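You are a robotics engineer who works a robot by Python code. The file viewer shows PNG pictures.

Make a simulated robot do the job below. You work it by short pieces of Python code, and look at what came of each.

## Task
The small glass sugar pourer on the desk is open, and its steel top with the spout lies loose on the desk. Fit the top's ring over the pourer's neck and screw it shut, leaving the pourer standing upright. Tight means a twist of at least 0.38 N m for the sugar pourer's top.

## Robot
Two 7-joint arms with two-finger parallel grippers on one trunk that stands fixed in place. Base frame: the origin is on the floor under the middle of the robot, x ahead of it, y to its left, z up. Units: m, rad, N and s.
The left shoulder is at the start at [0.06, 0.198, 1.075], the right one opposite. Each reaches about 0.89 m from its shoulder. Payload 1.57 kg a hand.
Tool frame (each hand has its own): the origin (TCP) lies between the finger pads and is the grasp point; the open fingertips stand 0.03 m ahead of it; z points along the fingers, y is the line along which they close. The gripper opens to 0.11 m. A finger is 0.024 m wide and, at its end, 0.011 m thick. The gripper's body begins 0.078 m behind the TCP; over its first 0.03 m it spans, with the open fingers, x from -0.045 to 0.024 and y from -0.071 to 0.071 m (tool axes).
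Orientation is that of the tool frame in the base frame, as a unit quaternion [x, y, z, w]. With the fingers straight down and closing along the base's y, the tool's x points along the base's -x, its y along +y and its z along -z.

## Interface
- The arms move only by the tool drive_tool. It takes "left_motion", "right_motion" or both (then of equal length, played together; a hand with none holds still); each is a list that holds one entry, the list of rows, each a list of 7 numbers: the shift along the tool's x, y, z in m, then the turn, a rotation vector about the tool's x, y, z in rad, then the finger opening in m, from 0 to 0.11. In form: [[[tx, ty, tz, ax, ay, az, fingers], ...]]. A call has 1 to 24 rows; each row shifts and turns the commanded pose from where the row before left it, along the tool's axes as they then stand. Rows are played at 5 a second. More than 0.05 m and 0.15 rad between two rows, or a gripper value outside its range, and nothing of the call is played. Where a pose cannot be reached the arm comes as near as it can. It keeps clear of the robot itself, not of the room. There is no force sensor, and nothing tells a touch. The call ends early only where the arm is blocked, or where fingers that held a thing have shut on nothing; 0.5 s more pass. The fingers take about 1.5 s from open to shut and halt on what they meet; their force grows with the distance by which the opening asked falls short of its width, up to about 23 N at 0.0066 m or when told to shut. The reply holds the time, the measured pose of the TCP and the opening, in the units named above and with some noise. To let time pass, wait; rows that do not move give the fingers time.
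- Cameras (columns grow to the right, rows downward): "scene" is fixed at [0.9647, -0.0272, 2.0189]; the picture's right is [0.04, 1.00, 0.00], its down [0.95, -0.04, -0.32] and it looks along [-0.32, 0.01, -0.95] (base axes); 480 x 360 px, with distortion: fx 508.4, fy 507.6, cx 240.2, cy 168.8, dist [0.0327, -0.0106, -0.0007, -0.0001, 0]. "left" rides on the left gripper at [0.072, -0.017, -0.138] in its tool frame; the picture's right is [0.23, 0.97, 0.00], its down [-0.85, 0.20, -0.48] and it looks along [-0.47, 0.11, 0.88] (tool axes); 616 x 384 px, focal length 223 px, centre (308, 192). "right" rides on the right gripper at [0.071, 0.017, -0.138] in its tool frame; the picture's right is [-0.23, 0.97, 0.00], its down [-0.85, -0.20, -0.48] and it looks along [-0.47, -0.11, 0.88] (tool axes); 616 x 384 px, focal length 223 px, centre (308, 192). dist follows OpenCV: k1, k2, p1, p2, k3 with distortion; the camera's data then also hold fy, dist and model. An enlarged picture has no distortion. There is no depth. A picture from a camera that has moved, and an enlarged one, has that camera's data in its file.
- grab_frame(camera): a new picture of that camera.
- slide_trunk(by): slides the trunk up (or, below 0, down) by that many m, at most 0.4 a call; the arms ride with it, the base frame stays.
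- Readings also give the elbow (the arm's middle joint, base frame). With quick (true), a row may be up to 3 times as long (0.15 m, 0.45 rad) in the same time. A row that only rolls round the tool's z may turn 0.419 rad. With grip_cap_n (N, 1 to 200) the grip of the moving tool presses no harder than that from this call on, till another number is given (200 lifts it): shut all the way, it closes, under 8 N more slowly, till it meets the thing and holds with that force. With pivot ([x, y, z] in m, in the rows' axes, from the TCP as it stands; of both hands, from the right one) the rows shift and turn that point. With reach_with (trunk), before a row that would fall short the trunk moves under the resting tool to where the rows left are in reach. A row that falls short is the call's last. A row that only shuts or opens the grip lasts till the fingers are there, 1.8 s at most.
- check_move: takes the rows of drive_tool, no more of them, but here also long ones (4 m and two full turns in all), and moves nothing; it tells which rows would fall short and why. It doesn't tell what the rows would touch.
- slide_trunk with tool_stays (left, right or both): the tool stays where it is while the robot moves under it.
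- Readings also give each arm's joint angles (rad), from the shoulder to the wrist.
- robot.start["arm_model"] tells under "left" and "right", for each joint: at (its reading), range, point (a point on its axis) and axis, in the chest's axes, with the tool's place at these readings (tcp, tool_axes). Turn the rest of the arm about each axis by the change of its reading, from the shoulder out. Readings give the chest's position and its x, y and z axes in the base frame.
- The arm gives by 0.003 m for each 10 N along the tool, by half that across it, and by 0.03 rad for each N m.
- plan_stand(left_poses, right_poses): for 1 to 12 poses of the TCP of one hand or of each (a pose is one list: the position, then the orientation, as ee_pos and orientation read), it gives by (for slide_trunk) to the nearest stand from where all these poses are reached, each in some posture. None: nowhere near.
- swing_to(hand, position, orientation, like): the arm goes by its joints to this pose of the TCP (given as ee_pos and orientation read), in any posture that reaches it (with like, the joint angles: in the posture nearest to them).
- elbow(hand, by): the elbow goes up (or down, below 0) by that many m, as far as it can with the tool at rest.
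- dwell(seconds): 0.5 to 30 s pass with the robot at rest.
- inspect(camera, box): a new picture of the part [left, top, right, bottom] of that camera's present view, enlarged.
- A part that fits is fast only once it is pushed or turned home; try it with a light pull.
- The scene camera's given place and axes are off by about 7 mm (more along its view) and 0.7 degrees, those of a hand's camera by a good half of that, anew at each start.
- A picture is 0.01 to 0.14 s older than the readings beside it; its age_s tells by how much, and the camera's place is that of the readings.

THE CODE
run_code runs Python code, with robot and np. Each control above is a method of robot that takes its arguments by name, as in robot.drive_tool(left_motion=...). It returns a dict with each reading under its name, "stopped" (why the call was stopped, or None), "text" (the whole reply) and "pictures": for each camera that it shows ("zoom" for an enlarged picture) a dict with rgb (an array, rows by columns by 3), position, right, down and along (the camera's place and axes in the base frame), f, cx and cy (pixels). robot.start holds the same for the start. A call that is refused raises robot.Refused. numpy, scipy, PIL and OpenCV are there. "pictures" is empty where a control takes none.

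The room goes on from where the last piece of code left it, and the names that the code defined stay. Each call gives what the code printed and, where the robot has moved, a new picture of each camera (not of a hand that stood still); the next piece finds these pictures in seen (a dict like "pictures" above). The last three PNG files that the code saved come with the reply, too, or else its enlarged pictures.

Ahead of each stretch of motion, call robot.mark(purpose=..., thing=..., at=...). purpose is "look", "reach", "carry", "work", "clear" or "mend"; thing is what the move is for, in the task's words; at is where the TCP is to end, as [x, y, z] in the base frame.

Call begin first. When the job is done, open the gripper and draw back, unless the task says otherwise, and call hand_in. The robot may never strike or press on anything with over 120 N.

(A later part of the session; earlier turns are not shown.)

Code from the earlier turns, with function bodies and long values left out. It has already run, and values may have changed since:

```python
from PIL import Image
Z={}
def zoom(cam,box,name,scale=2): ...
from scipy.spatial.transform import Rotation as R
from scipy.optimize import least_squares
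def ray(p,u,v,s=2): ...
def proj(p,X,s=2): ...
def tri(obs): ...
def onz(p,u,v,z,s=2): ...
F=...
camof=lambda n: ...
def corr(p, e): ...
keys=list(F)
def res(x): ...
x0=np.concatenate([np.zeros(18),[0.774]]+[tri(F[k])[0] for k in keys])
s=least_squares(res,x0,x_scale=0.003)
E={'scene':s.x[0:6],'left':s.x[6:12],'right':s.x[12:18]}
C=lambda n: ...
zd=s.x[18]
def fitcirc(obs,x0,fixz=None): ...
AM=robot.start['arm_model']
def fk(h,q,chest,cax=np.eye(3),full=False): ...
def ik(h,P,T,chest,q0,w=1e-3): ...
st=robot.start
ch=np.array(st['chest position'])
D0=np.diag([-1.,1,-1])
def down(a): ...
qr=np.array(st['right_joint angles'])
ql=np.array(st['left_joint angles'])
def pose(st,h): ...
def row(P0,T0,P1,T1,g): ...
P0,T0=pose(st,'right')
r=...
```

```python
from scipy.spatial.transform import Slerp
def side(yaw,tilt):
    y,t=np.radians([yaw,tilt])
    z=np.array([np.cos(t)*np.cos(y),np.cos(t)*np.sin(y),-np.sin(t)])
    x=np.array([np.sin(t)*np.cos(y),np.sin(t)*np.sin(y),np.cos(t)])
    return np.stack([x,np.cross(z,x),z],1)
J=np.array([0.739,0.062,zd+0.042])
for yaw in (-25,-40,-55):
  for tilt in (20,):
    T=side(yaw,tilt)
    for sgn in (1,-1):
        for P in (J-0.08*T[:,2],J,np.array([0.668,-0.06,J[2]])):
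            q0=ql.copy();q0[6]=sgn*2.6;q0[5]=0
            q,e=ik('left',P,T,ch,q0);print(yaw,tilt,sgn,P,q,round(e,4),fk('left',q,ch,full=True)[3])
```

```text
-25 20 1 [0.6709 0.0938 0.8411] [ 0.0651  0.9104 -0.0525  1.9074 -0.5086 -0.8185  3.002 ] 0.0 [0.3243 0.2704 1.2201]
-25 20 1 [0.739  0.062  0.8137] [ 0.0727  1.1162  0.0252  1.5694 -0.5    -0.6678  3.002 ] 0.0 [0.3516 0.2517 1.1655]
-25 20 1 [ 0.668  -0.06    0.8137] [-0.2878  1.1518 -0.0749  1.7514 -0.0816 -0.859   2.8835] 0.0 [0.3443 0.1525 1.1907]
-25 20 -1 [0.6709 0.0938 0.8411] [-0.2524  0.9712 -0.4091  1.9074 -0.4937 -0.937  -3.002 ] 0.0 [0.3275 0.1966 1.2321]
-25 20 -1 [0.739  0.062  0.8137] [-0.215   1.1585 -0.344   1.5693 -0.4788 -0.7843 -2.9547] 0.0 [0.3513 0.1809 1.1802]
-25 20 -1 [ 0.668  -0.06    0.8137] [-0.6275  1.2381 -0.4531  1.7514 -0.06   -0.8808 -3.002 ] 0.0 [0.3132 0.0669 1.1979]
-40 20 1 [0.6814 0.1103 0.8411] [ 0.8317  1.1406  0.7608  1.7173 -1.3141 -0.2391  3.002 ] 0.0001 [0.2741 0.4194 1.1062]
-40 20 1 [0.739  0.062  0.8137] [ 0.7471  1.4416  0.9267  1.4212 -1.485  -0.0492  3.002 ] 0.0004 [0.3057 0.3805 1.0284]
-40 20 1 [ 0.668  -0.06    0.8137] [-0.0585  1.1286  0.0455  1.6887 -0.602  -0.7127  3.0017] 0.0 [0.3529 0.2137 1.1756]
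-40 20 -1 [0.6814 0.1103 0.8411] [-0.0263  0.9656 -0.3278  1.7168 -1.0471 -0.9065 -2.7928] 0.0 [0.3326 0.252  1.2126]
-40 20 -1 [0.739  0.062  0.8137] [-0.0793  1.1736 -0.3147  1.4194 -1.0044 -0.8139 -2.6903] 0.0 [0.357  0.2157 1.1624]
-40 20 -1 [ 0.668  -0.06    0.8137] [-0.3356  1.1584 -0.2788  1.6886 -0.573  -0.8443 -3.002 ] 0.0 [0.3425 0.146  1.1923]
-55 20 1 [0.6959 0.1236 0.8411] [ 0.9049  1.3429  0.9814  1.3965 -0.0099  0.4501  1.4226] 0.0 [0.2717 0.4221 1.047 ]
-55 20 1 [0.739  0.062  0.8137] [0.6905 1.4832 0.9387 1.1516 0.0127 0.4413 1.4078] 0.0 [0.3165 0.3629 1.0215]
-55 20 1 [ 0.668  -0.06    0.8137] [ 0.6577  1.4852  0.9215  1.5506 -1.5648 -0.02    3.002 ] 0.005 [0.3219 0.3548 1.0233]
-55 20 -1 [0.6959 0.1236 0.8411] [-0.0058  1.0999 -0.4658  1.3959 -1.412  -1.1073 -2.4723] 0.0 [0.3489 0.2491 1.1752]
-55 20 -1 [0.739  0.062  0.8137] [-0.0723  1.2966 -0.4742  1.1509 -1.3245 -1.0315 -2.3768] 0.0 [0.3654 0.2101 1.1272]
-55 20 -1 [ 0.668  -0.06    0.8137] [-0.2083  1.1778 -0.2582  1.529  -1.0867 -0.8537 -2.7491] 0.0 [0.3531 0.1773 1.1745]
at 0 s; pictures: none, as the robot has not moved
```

```python
g=robot.grab_frame(camera='scene');print(g['text'])
CMD={'left':(np.array(st['left_ee_pos']),D0.copy()),'right':(np.array(st['right_ee_pos']),D0.copy())}
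GR={'left':0.11,'right':0.11}
def prof(n,k=3):
    v=np.minimum(1,np.minimum(np.arange(1,n+1),np.arange(n,0,-1))/float(k));return np.cumsum(v)/v.sum()
def bez(pts,s):
    pts=[np.array(p,float) for p in pts]
    while len(pts)>1: pts=[a*(1-s)+b*s for a,b in zip(pts,pts[1:])]
    return pts[0]
def path(h,P1,T1,g1,n,via=(),k=3,rv=None):
    P0,T0=CMD[h]
    if rv is None: rv=R.from_matrix(T0.T@T1).as_rotvec()
    return [(bez([P0,*via,P1],s),T0@R.from_rotvec(np.array(rv)*s).as_matrix(),g1) for s in prof(n,k)]
def rows(h,ps):
    P,T=CMD[h];out=[]
    for P1,T1,g in ps: out.append(row(P,T,P1,T1,g));P,T=np.array(P1),T1
    return out
LOG=[]
def show(r):
    print('t',r['t'],'stopped',r['stopped'],'chest',r['chest position'])
    for h in('left','right'):
        P,T=pose(r,h);print(h,P,'err mm',(P-CMD[h][0])*1000,'rot err(base)',R.from_matrix(T@CMD[h][1].T).as_rotvec(),'grip',r[h+'_grip_width'],r[h+'_joint angles'])
def go(left=None,right=None,check=False,**kw):
    global last
    a={h+'_motion':[rows(h,p)] for h,p in(('left',left),('right',right)) if p}
    if check: print(robot.check_move(**a)['text']);return
    r=robot.drive_tool(**a,**kw)
    for h,p in(('left',left),('right',right)):
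        if p: CMD[h]=(np.array(p[-1][0]),p[-1][1]);GR[h]=p[-1][2]
    last=r;LOG.append((dict(CMD),{k:v for k,v in r.items() if k!='pictures'}));show(r)
    if r['stopped']:print(r['text'])
    return r
TL=side(-50,20)
PL=J-0.085*TL[:,2]
pl=path('left',PL,TL,0.10,24,via=[PL-0.10*TL[:,2]+[0,0,0.03]])
PR=np.array([0.690,-0.09,0.865])
pr=path('right',PR,None,0.085,24,via=[[0.66,-0.11,0.97]],rv=[0,0,-2.95])
for h,ps,q in(('left',pl,ql),('right',pr,qr)):
    for i,(P,T,g) in enumerate(ps):
        q,e=ik(h,P,T,ch,q)
        if i%3==2:print(h,P,q,round(e,4))
    rr=np.array(rows(h,ps));print(np.linalg.norm(rr[:,:3],axis=1).max(),np.linalg.norm(rr[:,3:6],axis=1).max())
go(pl,pr,check=True)
go(pl[1::2]+[(J,TL,.1),(J+[0,0,.01],TL,.06),(np.array([0.66,-0.06,J[2]+0.01]),TL,.06)],pr[1::2]+[(np.array([.692,-.09,.804]),pr[-1][1],.085),(np.array([.66,-.06,.92]),pr[-1][1],.057),(np.array([.66,-.06,.90]),pr[-1][1],.057)],check=True)
```

```text
taken
left [0.4937 0.2286 1.0561] [-0.3504  0.2763 -0.3761  1.5961 -0.1264  1.3346  0.2013] 0.0
left [0.5336 0.2161 1.0118] [-0.2064  0.4631 -0.3767  1.4631  0.1384  1.3151  0.2757] 0.0
left [0.5696 0.2023 0.9718] [-0.0749  0.6172 -0.3502  1.3633  0.3802  1.2934  0.3787] 0.0
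left [0.6018 0.1875 0.9362] [ 0.0345  0.7376 -0.3085  1.314   0.6038  1.2398  0.4903] 0.0
left [0.6303 0.1715 0.9049] [ 0.1219  0.8263 -0.2534  1.3223  0.8227  1.1454  0.5827] 0.0
left [0.6549 0.1543 0.878 ] [ 0.1937  0.8904 -0.1792  1.3802  1.0565  1.0173  0.63  ] 0.0
left [0.6758 0.136  0.8554] [ 0.2586  0.9421 -0.0776  1.4683  1.3343  0.8741  0.6052] 0.0
left [0.6877 0.1232 0.8428] [0.2985 0.9774 0.0047 1.5322 1.5659 0.7868 0.5316] 0.0
0.021496100846458602 0.11066280745967369
right [ 0.5234 -0.2231  1.0473] [-0.2496  0.345  -0.1763  1.5436 -0.3004  1.3012 -0.0984] 0.0
right [ 0.5627 -0.1908  1.0211] [-0.2126  0.5071 -0.0977  1.4081 -0.3122  1.2889 -0.4474] 0.0
right [ 0.5969 -0.1628  0.9944] [-0.177   0.6626 -0.0184  1.261  -0.3473  1.2948 -0.8017] 0.0
right [ 0.6261 -0.1392  0.9674] [-0.1482  0.8132  0.0557  1.1063 -0.3974  1.3136 -1.1668] 0.0
right [ 0.6503 -0.12    0.94  ] [-0.1284  0.9593  0.1212  0.9468 -0.4543  1.3402 -1.5469] 0.0
right [ 0.6694 -0.1051  0.9122] [-0.1174  1.1006  0.1767  0.7844 -0.5106  1.3699 -1.9441] 0.0
right [ 0.6834 -0.0946  0.884 ] [-0.1137  1.2366  0.2216  0.6207 -0.561   1.3991 -2.3581] 0.0
right [ 0.69  -0.09   0.865] [-0.1203  1.3228  0.2222  0.5119 -0.5667  1.4137 -2.6471] 0.0
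0.02036392671203465 0.13409090909090934
every row is in reach
every row is in reach
at 0 s; pictures: scene
```

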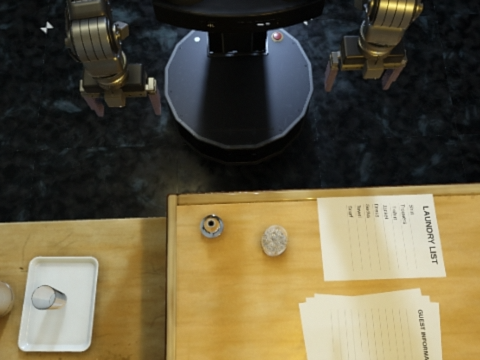

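```python
robot.mark(purpose='reach',thing='steel top and sugar pourer',at=[0.692,-0.09,0.804])
r=go(pl,pr)
print(r['text'])
```

```text
t 6.0 stopped None chest [0.0025, -0.0003, 1.0753]
left [0.686  0.1213 0.8417] err mm [-1.6581 -1.8869 -1.0961] rot err(base) [ 0.0001 -0.0009  0.0005] grip 0.0999 [0.291, 0.967, 0.0, 1.552, 1.583, 0.787, 0.513]
right [ 0.6889 -0.0891  0.8648] err mm [-1.1  0.9 -0.2] rot err(base) [0.0002 0.002  0.0012] grip 0.0849 [-0.106, 1.293, 0.251, 0.564, -0.595, 1.401, -2.628]
t: 6.0
left_ee_pos: [0.686, 0.1213, 0.8417]
left_orientation: [0.742, -0.346, 0.52, 0.242]
left_grip_width: 0.0999
left_joint angles: [0.291, 0.967, 0.0, 1.552, 1.583, 0.787, 0.513]
left_elbow: [0.3219, 0.3235, 1.1833]
right_ee_pos: [0.6889, -0.0891, 0.8648]
right_orientation: [0.995, -0.095, -0.001, 0.0]
right_grip_width: 0.0849
right_joint angles: [-0.106, 1.293, 0.251, 0.564, -0.595, 1.401, -2.628]
right_elbow: [0.3643, -0.1788, 1.1389]
left joints allow a turn about the tool's z of: [3.491, -2.443]
right joints allow a turn about the tool's z of: [5.76, -0.349]
trunk travel left (down, up): [-0.523, 0.067]
chest position: [0.0025, -0.0003, 1.0753]
chest axes: [[1.0, 0.0, -0.0027], [0.0, 1.0, -0.0005], [0.0027, 0.0005, 1.0]]
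at 6 s; pictures: scene, right, left
```

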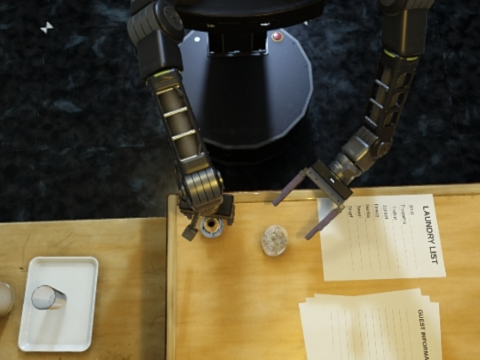

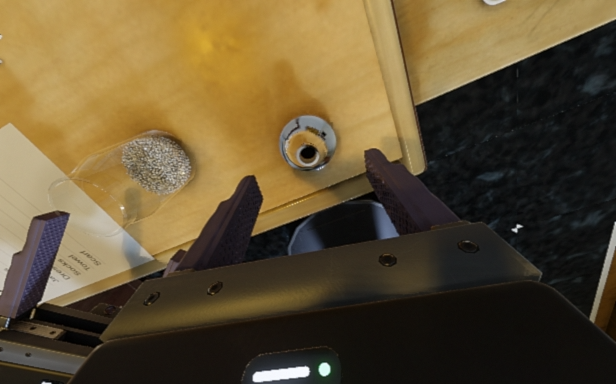

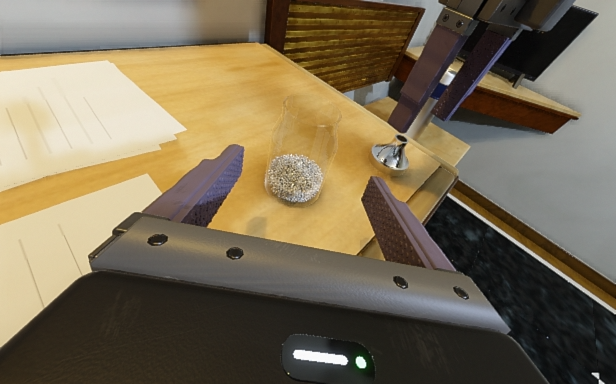

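```python
ST={}
for n in Z: ST[n]=st
def zoom(cam,box,name,scale=2):
    z=robot.inspect(camera=cam,box=box)
    p=z['pictures']['zoom']; Z[name]=p; ST[name]=last
    im=Image.fromarray(p['rgb'])
    im.resize((im.width*scale,im.height*scale),Image.LANCZOS).save(name+'.png')
    print(name,p['position'],p['along'],p['f'])
    return p
zoom('right',[255,108,361,174],'r2_top')
zoom('right',[30,122,230,247],'r2_jar')
zoom('left',[205,90,400,212],'l2_jar');
```

```text
r2_top [ 0.7594 -0.1196  1.0036] [-0.4396  0.1963 -0.8765] 1294.6
r2_jar [ 0.7594 -0.1196  1.0036] [-0.4396  0.1963 -0.8765] 684.3
l2_jar [0.6319 0.2141 0.9558] [ 0.3447 -0.5797 -0.7383] 701.2
at 6 s; pictures: r2_top.png, r2_jar.png, l2_jar.png
```

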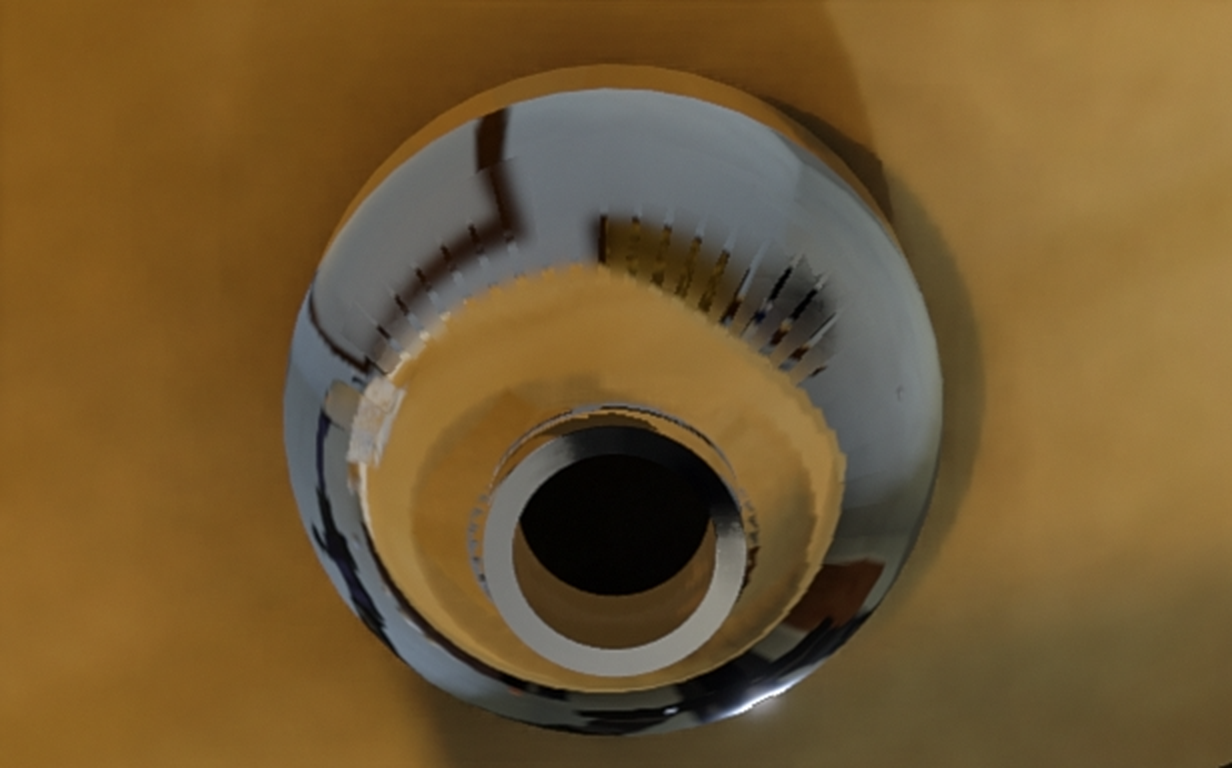

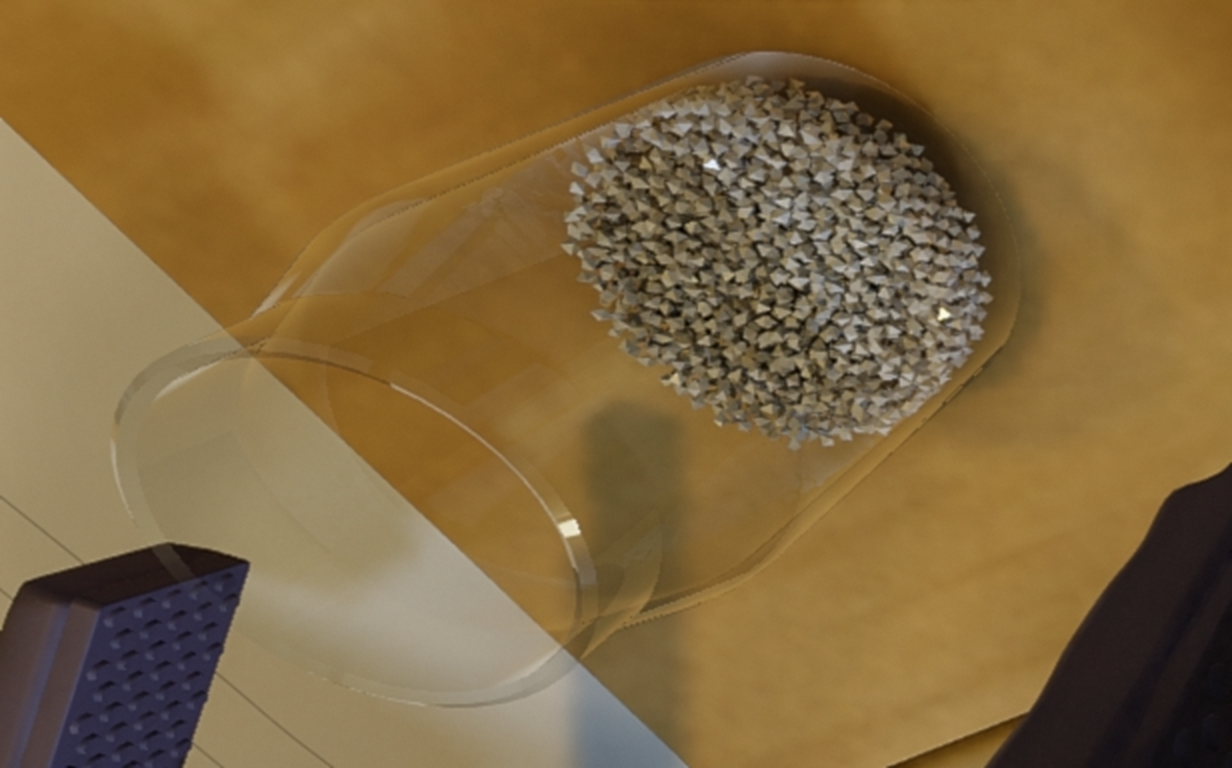

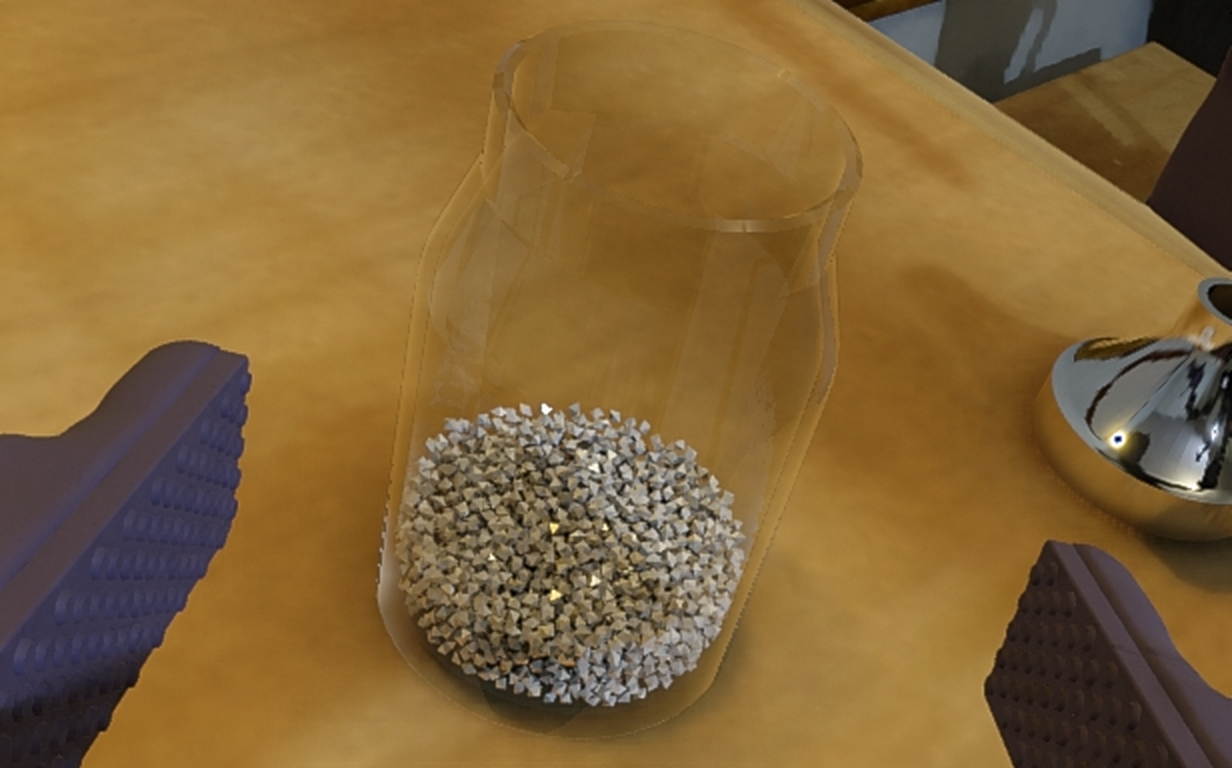

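```python
zoom('left',[345,105,470,183],'l2_top')
zoom('right',[345,125,450,190],'r2_cor')
zoom('left',[0,150,200,275],'l2_pap');
```

```text
l2_top [0.6319 0.2141 0.9558] [ 0.3447 -0.5797 -0.7383] 1096.7
r2_cor [ 0.7594 -0.1196  1.0036] [-0.4396  0.1963 -0.8765] 1306.9
l2_pap [0.6319 0.2141 0.9558] [ 0.3447 -0.5797 -0.7383] 684.3
at 6 s; pictures: l2_top.png, r2_cor.png, l2_pap.png
```

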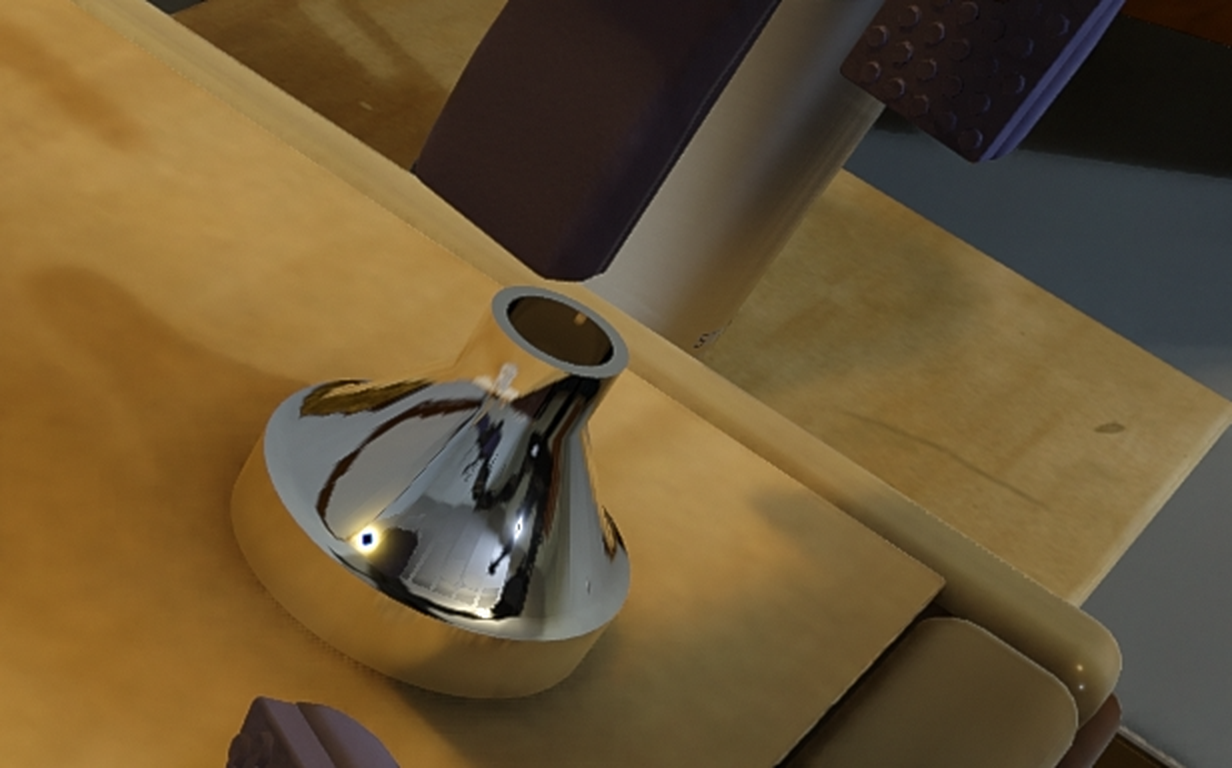

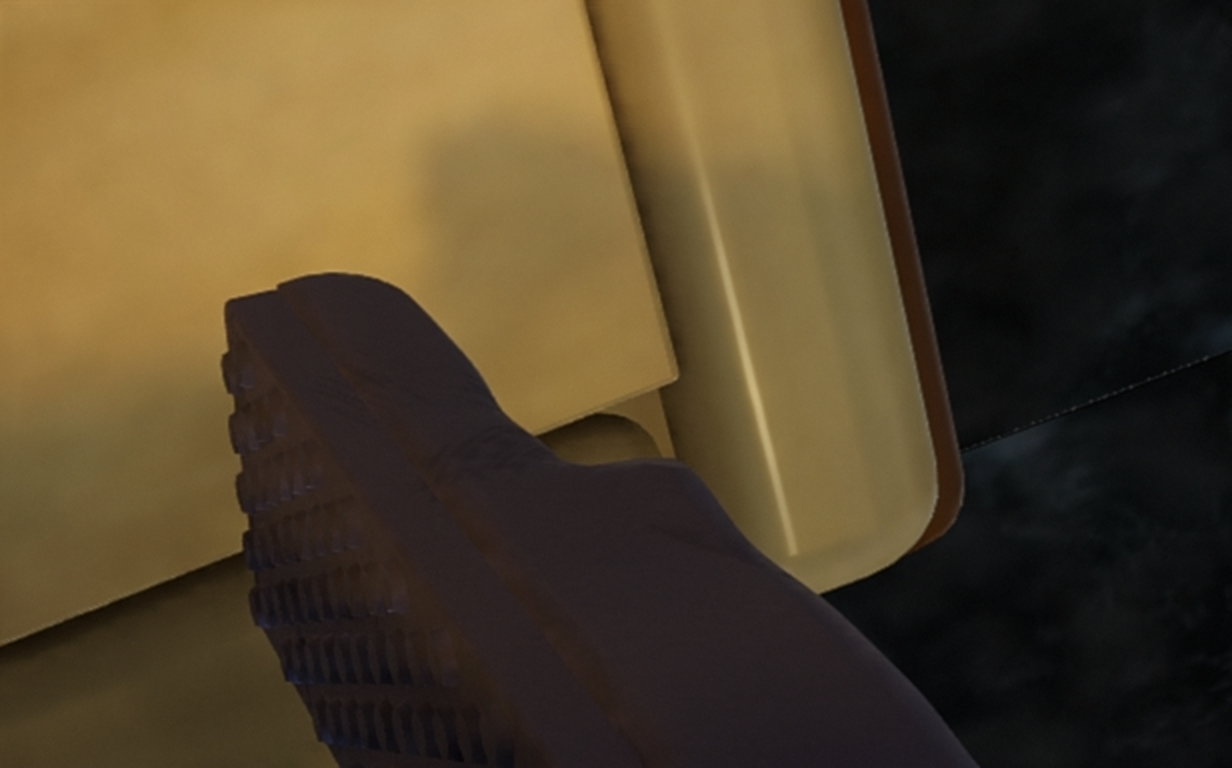

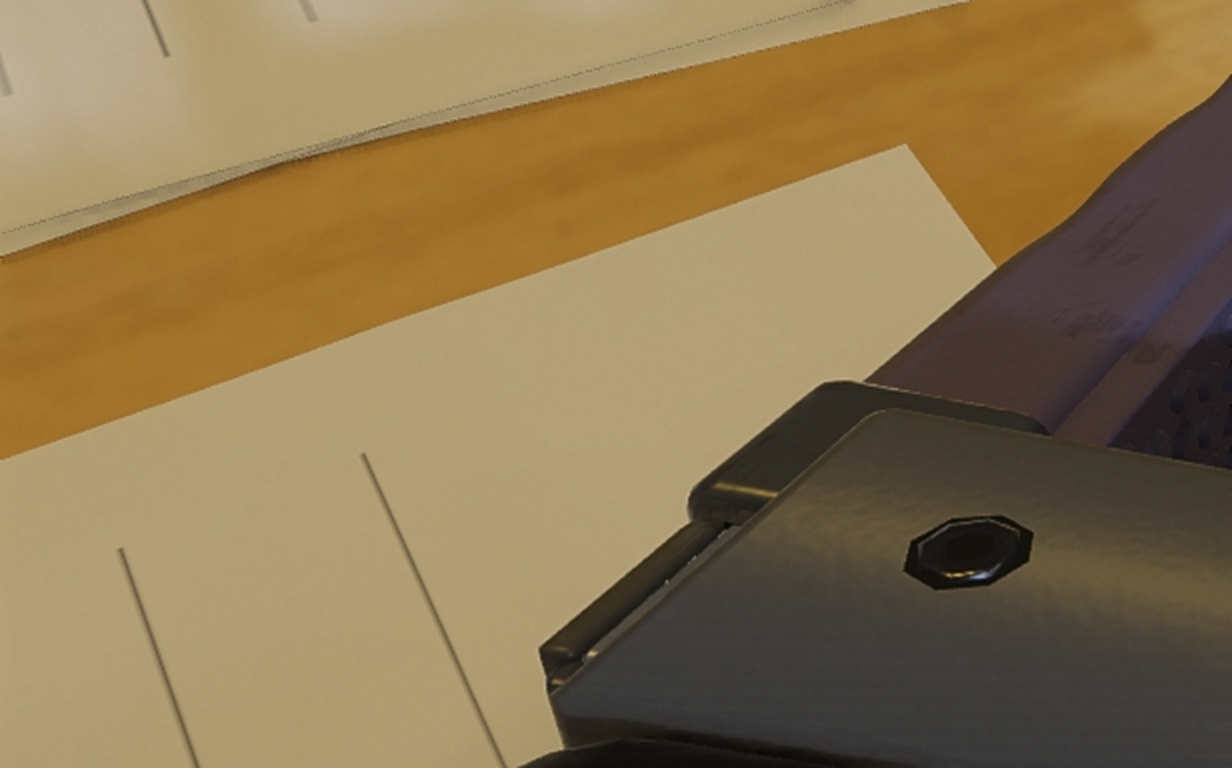

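```python
zoom('right',[0,110,256,270],'r2_pap')
zoom('scene',[250,170,370,260],'s2_l')
zoom('scene',[172,190,252,250],'s2_r');
```

```text
r2_pap [ 0.7594 -0.1196  1.0036] [-0.4396  0.1963 -0.8765] 534.6
s2_l [ 0.9647 -0.0272  2.0189] [-0.3239  0.0144 -0.946 ] 2021.8
s2_r [ 0.9647 -0.0272  2.0189] [-0.3239  0.0144 -0.946 ] 3034.2
at 6 s; pictures: r2_pap.png, s2_l.png, s2_r.png
```

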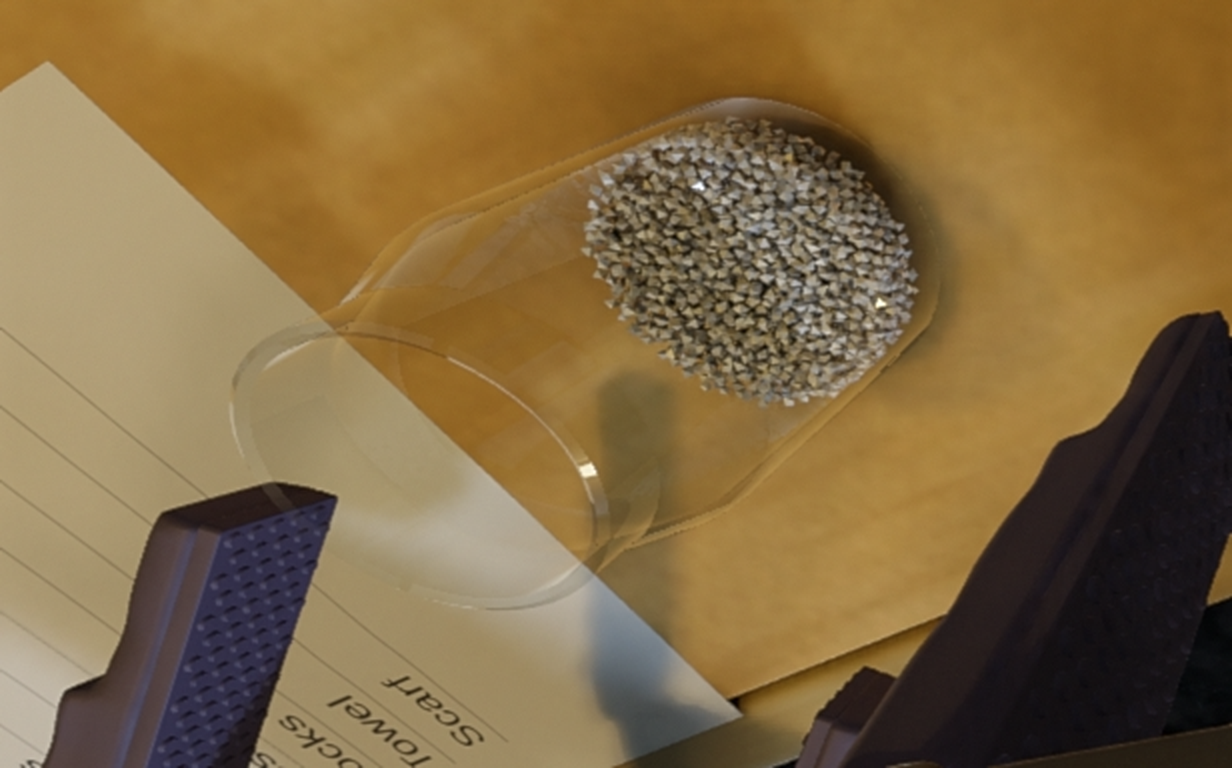

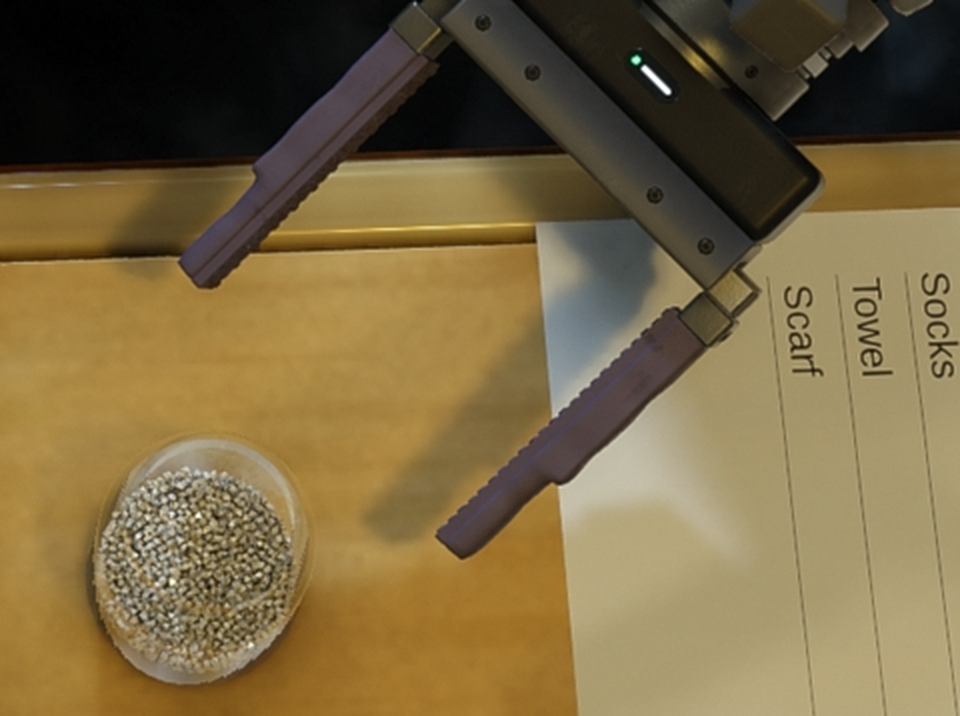

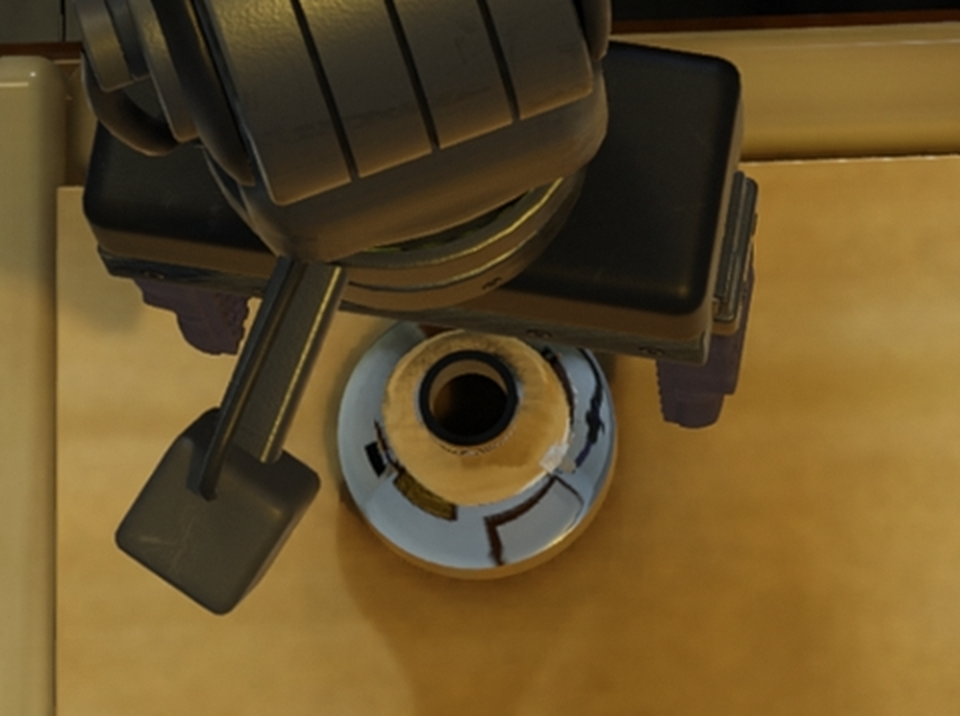

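```python
F['cor']+=[('r2_cor',679,379),('l2_top',945,580)]
F['pap1']+=[('r2_pap',742,715),('s2_l',535,222)]
F['pap2']+=[('r2_pap',49,61),('l2_pap',906,143)]
F['scarf1']+=[('l2_pap',363,454)]
F['scarf0']+=[('r2_pap',508,742)]
F['spout']+=[('r2_top',614,550),('l2_top',560,332)]
def mk(n,l):return [(n,u,v) for u,v in l]
CI={'rim':mk('r2_jar',[(111,450),(125,392),(165,355),(260,336),(370,359),(597,590),(590,640),(540,690),(460,708),(380,697),(130,515)])+mk('l2_jar',[(493,85),(520,42),(610,20),(720,41),(800,79),(862,165),(840,205),(745,232),(560,176),(510,125)]),
'base':mk('r2_jar',[(770,51),(860,70),(940,124),(1000,205),(1020,275)])+mk('l2_jar',[(378,600),(400,660),(470,712),(600,738),(680,715)]),
'ring':mk('r2_top',[(610,88),(500,110),(400,166),(318,268),(283,420),(310,545),(400,657),(620,736),(800,682),(900,570),(942,400),(900,250),(740,113)])+mk('l2_top',[(263,440),(290,510),(350,571),(450,625),(540,641),(605,622),(630,575),(300,390)]),
'rbase':mk('r2_top',[(610,64),(500,85),(720,82),(420,130)])+mk('l2_top',[(231,510),(260,583),(330,644),(420,687),(500,698),(560,680)])}
ck=list(CI)
def stn(n): return n.split('_')[0]
stations=['l','r','l2','r2']
def unpack(x):
    E={'scene':x[0:6],'left':x[6:12],'right':x[12:18]};i=19
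    Xs={k:x[i+3*j:i+3*j+3] for j,k in enumerate(keys)};i+=3*len(keys)
    Cs={k:x[i+4*j:i+4*j+4] for j,k in enumerate(ck)};i+=4*len(ck)
    S={k:x[i+6*j:i+6*j+6] for j,k in enumerate(stations)}
    return E,x[18],Xs,Cs,S
def res(x):
    E,zd,Xs,Cs,S=unpack(x)
    cc={}
    def cam(n):
        if n not in cc: cc[n]=corr(Z[n],E[camof(n)]+S.get(stn(n),0))
        return cc[n]
    r=[x[0:6]/np.array([.005,.005,.009,.008,.008,.008]),x[6:12]/np.array([.003]*3+[.0045]*3),x[12:18]/np.array([.003]*3+[.0045]*3)]
    for k in S:r.append(S[k]/np.array([.0005]*3+[.001]*3))
    for k,X in Xs.items():
        for n,u,v in F[k]: r.append((proj(cam(n),X)-[u,v])/2.0)
        if k!='spout': r.append([(X[2]-zd-(0 if k=='cor' else 0.0005))/0.0005])
    for k,c in Cs.items():
        r.append([(np.linalg.norm(onz(cam(n),u,v,c[2])[:2]-c[:2])-c[3])/0.0004 for n,u,v in CI[k]])
    r.append((Cs['rim'][:2]-Cs['base'][:2])/0.0002);r.append((Cs['ring'][:2]-Cs['rbase'][:2])/0.0001);r.append((Cs['ring'][:2]-Xs['spout'][:2])/0.0002)
    r.append([(Cs['rbase'][2]-zd)/0.0004,(Cs['base'][2]-zd)/0.001])
    return np.concatenate(r)
x0=np.concatenate([np.zeros(18),[0.772]]+[tri(F[k])[0] for k in keys]+[[.739,.062,.869,.026],[.739,.062,.772,.032],[.692,-.09,.784,.0287],[.692,-.09,.772,.0287]]+[np.zeros(24)])
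s=least_squares(res,x0,x_scale=0.003)
E,zd,Xs,Cs,S=unpack(s.x);sd=unpack(np.sqrt(np.diag(np.linalg.inv(s.jac.T@s.jac))))
print(s.cost,len(s.fun));print(E);print(sd[0]);print(zd,sd[1]);print(Xs);print(Cs);print(sd[3]);print(S)
```

```text
20.412879230429507 179
{'scene': array([-0.0005,  0.001 , -0.0064, -0.0066, -0.0027, -0.0073]), 'left': array([ 0.0008, -0.0018,  0.0037, -0.0003,  0.0038, -0.0082]), 'right': array([-0.0019, -0.0019,  0.0077,  0.0032, -0.0003, -0.0024])}
{'scene': array([0.004 , 0.0042, 0.0026, 0.0033, 0.003 , 0.0023]), 'left': array([0.0009, 0.0011, 0.0014, 0.0025, 0.0015, 0.002 ]), 'right': array([0.0006, 0.0011, 0.0012, 0.0017, 0.0015, 0.002 ])}
0.7596737933892895 0.001342108571151563
{'cor': array([ 0.6377, -0.1789,  0.7595]), 'pap1': array([0.6306, 0.1818, 0.7603]), 'pap2': array([0.8401, 0.1821, 0.7601]), 'scarf0': array([0.6512, 0.2548, 0.7603]), 'scarf1': array([0.819 , 0.2554, 0.7601]), 'socks0': array([0.6512, 0.2993, 0.7602]), 'shirt0': array([0.6515, 0.4105, 0.7601]), 'spout': array([ 0.6967, -0.0895,  0.8034])}
{'rim': array([0.7423, 0.0646, 0.8597, 0.0259]), 'base': array([0.7424, 0.0648, 0.7611, 0.0336]), 'ring': array([ 0.6966, -0.0894,  0.7717,  0.0292]), 'rbase': array([ 0.6966, -0.0894,  0.7596,  0.0291])}
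{'rim': array([0.0007, 0.0006, 0.0013, 0.0001]), 'base': array([0.0007, 0.0006, 0.0015, 0.0003]), 'ring': array([0.0005, 0.0005, 0.0013, 0.0001]), 'rbase': array([0.0005, 0.0005, 0.0014, 0.0002])}
{'l': array([ 0.0001,  0.0002,  0.0001, -0.0004,  0.0003, -0.0005]), 'r': array([-0.0002, -0.0002,  0.    ,  0.0004, -0.0003, -0.0004]), 'l2': array([-0.0001, -0.0003, -0.    ,  0.0003, -0.0001,  0.0001]), 'r2': array([ 0.0001,  0.0002,  0.0002, -0.0002,  0.0003,  0.0003])}
at 6 s; pictures: none, as the robot has not moved
```

```python
zoom('right',[230,120,390,220],'r2_f')
zoom('right',[130,200,490,330],'r2_s')
zoom('left',[130,200,490,330],'l2_s');
```

```text
r2_f [ 0.7594 -0.1196  1.0036] [-0.4396  0.1963 -0.8765] 855.4
r2_s [ 0.7594 -0.1196  1.0036] [-0.4396  0.1963 -0.8765] 381.2
l2_s [0.6319 0.2141 0.9558] [ 0.3447 -0.5797 -0.7383] 381.2
at 6 s; pictures: r2_f.png, r2_s.png, l2_s.png
```

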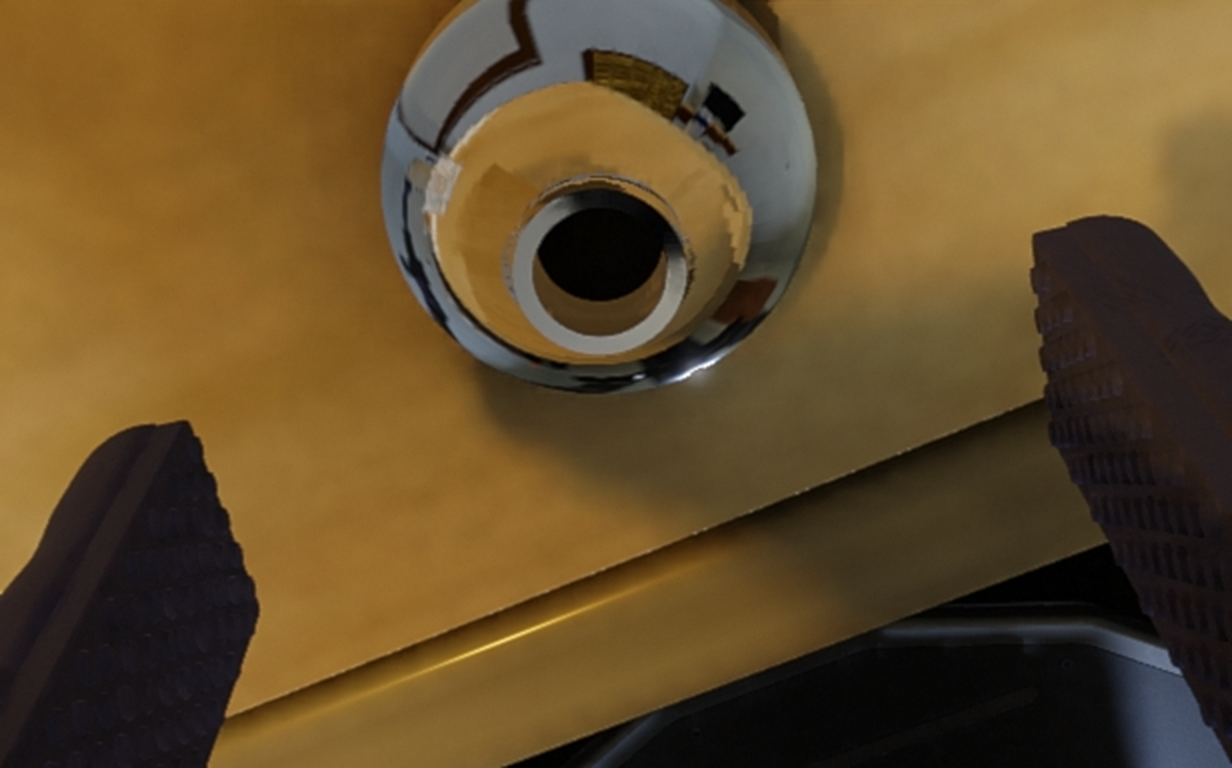

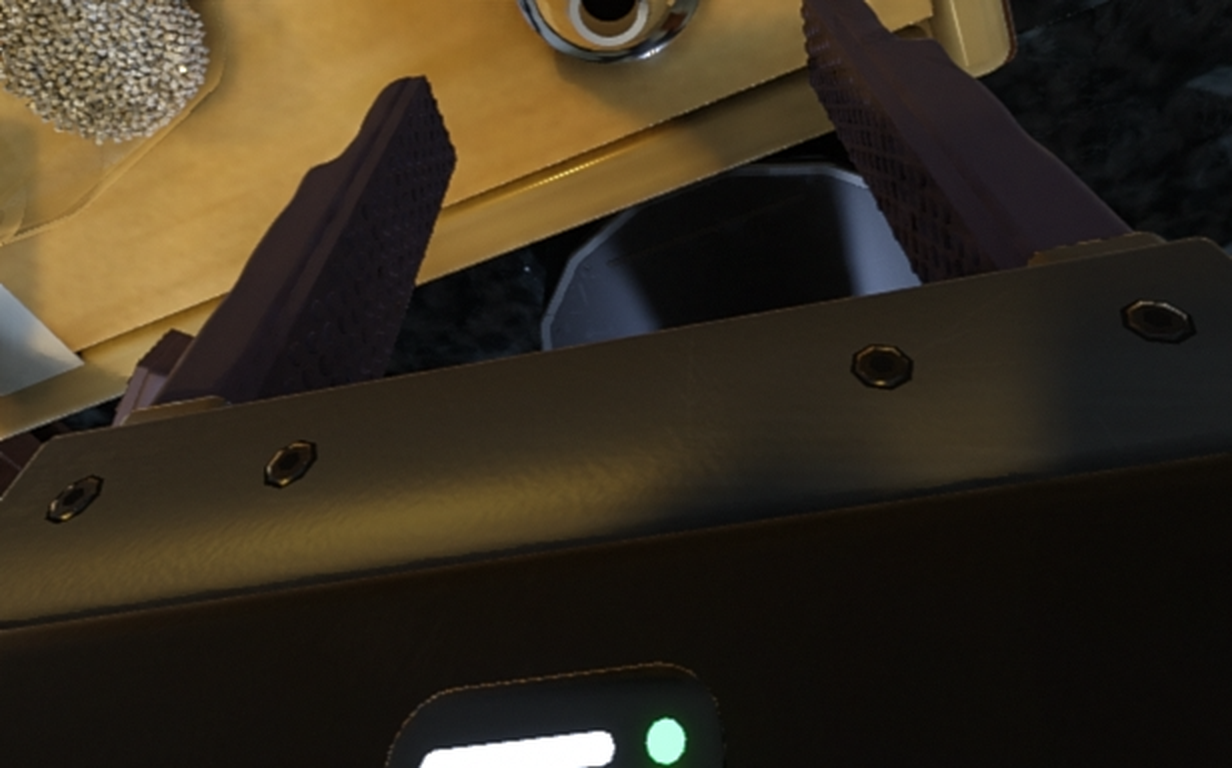

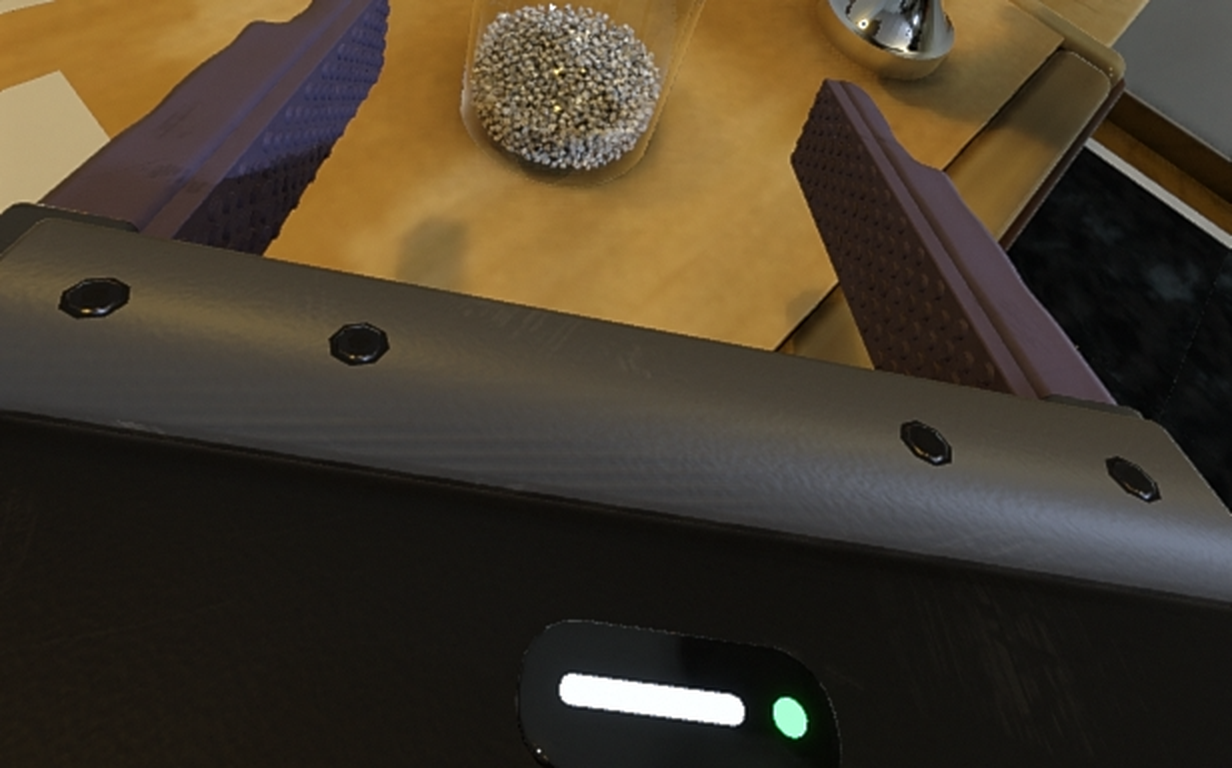

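```python
# gripper features: (picture, hand, sx, sy, u, v)
TIP=[('r_cor','right',1,1,849,199),('r2_cor','right',1,1,225,300),('r2_f','right',1,-1,188,420),
('l2_jar','left',1,-1,248,356),('l2_top','left',1,1,257,696),('l_pap','left',1,1,1110,61),
('r2_jar','left',1,-1,100,605),('r2_jar','left',-1,-1,250,562),('l2_top','right',1,1,839,72),('l2_top','right',-1,1,975,162),('s2_l','left',1,-1,436,540)]
SCR=[('r2_s','right',[(74,499),(290,463),(882,366),(1158,321)]),('l2_s','left',[(94,298),(359,344),(926,443),(1133,479)]),('s2_l','left',[(705,246),(655,195),(533,72),(483,22)])]
N0=len(x0)
def res2(x,pr=False):
    r=[res(x[:N0])];E,zd,Xs,Cs,S=unpack(x[:N0]);w,dl,zt,sx,sz,y1,y2=x[N0:]
    for n,h,a,b,u,v in TIP:
        P,T=pose(ST[n],h);g=ST[n][h+'_grip_width']
        X=P+T@[a*w,b*(g/2+dl),zt]
        o,d=ray(corr(Z[n],E[camof(n)]),u,v);e=np.cross(d,X-o)
        r.append(e/(0.0004 if camof(n)==h else 0.0008))
        if pr:print(n,h,a,b,e*1000)
    for n,h,uv in SCR:
        P,T=pose(ST[n],h)
        for y,(u,v) in zip((-y2,-y1,y1,y2),uv):
            o,d=ray(corr(Z[n],E[camof(n)]),u,v);e=np.cross(d,P+T@[sx,y,sz]-o);r.append(e/(0.0003 if camof(n)==h else 0.001))
            if pr:print(n,e*1000)
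    r.append([(zt-0.03)/0.0007,(dl-0.0007)/0.001])
    return np.concatenate(r)
s2=least_squares(res2,np.concatenate([s.x,[.011,.001,.03,.015,-.085,.025,.045]]),x_scale=0.003)
E,zd,Xs,Cs,S=unpack(s2.x[:N0]);sd=unpack(np.sqrt(np.diag(np.linalg.inv(s2.jac.T@s2.jac))))
print(s2.cost,len(s2.fun),s2.x[N0:]);print(E);print(sd[0]);print(zd,sd[1]);print(Xs);print(Cs);print(sd[3]);res2(s2.x,True);
for n in('r_cor','r2_f','l_cor','l2_s'):
    P,T=pose(ST[n],camof(n));print(n,T.T@(Z[n]['position']-P),T.T@Z[n]['along'],T.T@Z[n]['right'])
```

```text
76.33973911827432 250 [ 0.0113  0.0012  0.0299  0.0235 -0.0873  0.0252  0.0459]
{'scene': array([-0.0029, -0.001 , -0.004 , -0.0076, -0.0011, -0.0088]), 'left': array([ 0.0028, -0.0025,  0.0039, -0.0025,  0.0013, -0.0087]), 'right': array([-0.0017, -0.001 ,  0.0078,  0.0054,  0.0004, -0.0044])}
{'scene': array([0.0035, 0.0038, 0.0021, 0.003 , 0.0027, 0.0015]), 'left': array([0.0002, 0.0005, 0.0007, 0.0016, 0.001 , 0.0012]), 'right': array([0.0002, 0.0004, 0.0006, 0.0014, 0.0011, 0.0012])}
0.7605415583512735 0.0006492422482523837
{'cor': array([ 0.6373, -0.1788,  0.7603]), 'pap1': array([0.6297, 0.1814, 0.761 ]), 'pap2': array([0.8387, 0.1816, 0.7611]), 'scarf0': array([0.6501, 0.2544, 0.761 ]), 'scarf1': array([0.8177, 0.2547, 0.761 ]), 'socks0': array([0.6502, 0.2988, 0.761 ]), 'shirt0': array([0.6504, 0.4096, 0.7611]), 'spout': array([ 0.696 , -0.0895,  0.8042])}
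{'rim': array([0.7412, 0.0642, 0.8605, 0.0258]), 'base': array([0.7413, 0.0644, 0.7622, 0.0335]), 'ring': array([ 0.696 , -0.0894,  0.7725,  0.0291]), 'rbase': array([ 0.696 , -0.0894,  0.7604,  0.0291])}
{'rim': array([0.0004, 0.0005, 0.0006, 0.0001]), 'base': array([0.0004, 0.0004, 0.0009, 0.0003]), 'ring': array([0.0004, 0.0004, 0.0006, 0.0001]), 'rbase': array([0.0004, 0.0004, 0.0006, 0.0002])}
r_cor right 1 1 [-0.3138  3.0558  0.6814]
r2_cor right 1 1 [ 0.0485  0.9802 -0.1239]
r2_f right 1 -1 [0.2935 0.6398 0.1819]
l2_jar left 1 -1 [-0.1541 -0.1982 -0.015 ]
l2_top left 1 1 [-0.2284  0.1129 -0.2146]
l_pap left 1 1 [ 0.1027 -1.6297 -0.6686]
r2_jar left 1 -1 [-0.621   0.1768  0.33  ]
r2_jar left -1 -1 [-0.5495 -0.0535 -0.0247]
l2_top right 1 1 [-0.2117  0.0653 -0.2898]
l2_top right -1 1 [ 0.136   0.0361 -0.0605]
s2_l left 1 -1 [-0.5419  0.8224  0.2119]
r2_s [-0.0311  0.0955  0.1731]
r2_s [0.0134 0.1534 0.1542]
r2_s [ 0.0632  0.1893 -0.0773]
r2_s [ 0.0677  0.1648 -0.1634]
l2_s [-0.1214 -0.261  -0.0743]
l2_s [-0.1274 -0.1904 -0.0057]
l2_s [-0.1694  0.0468  0.0022]
l2_s [-0.1551  0.1151 -0.0382]
s2_l [ 0.1727 -0.0328 -0.0515]
s2_l [-0.1347  0.0973  0.056 ]
s2_l [-0.278   0.1442  0.1096]
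s2_l [-0.2056  0.1373  0.0875]
r_cor [ 0.0697  0.0172 -0.1385] [-0.4657 -0.109   0.8782] [-0.2293  0.9734 -0.0007]
r2_f [ 0.0747  0.0166 -0.1389] [-0.4671 -0.1097  0.8774] [-0.23    0.9732 -0.0007]
l_cor [ 0.0721 -0.0164 -0.1355] [-0.4667  0.1078  0.8779] [0.2267 0.9739 0.001 ]
l2_s [ 0.0711 -0.0183 -0.1385] [-0.4665  0.1094  0.8777] [0.2286 0.9735 0.0001]
at 6 s; pictures: none, as the robot has not moved
```

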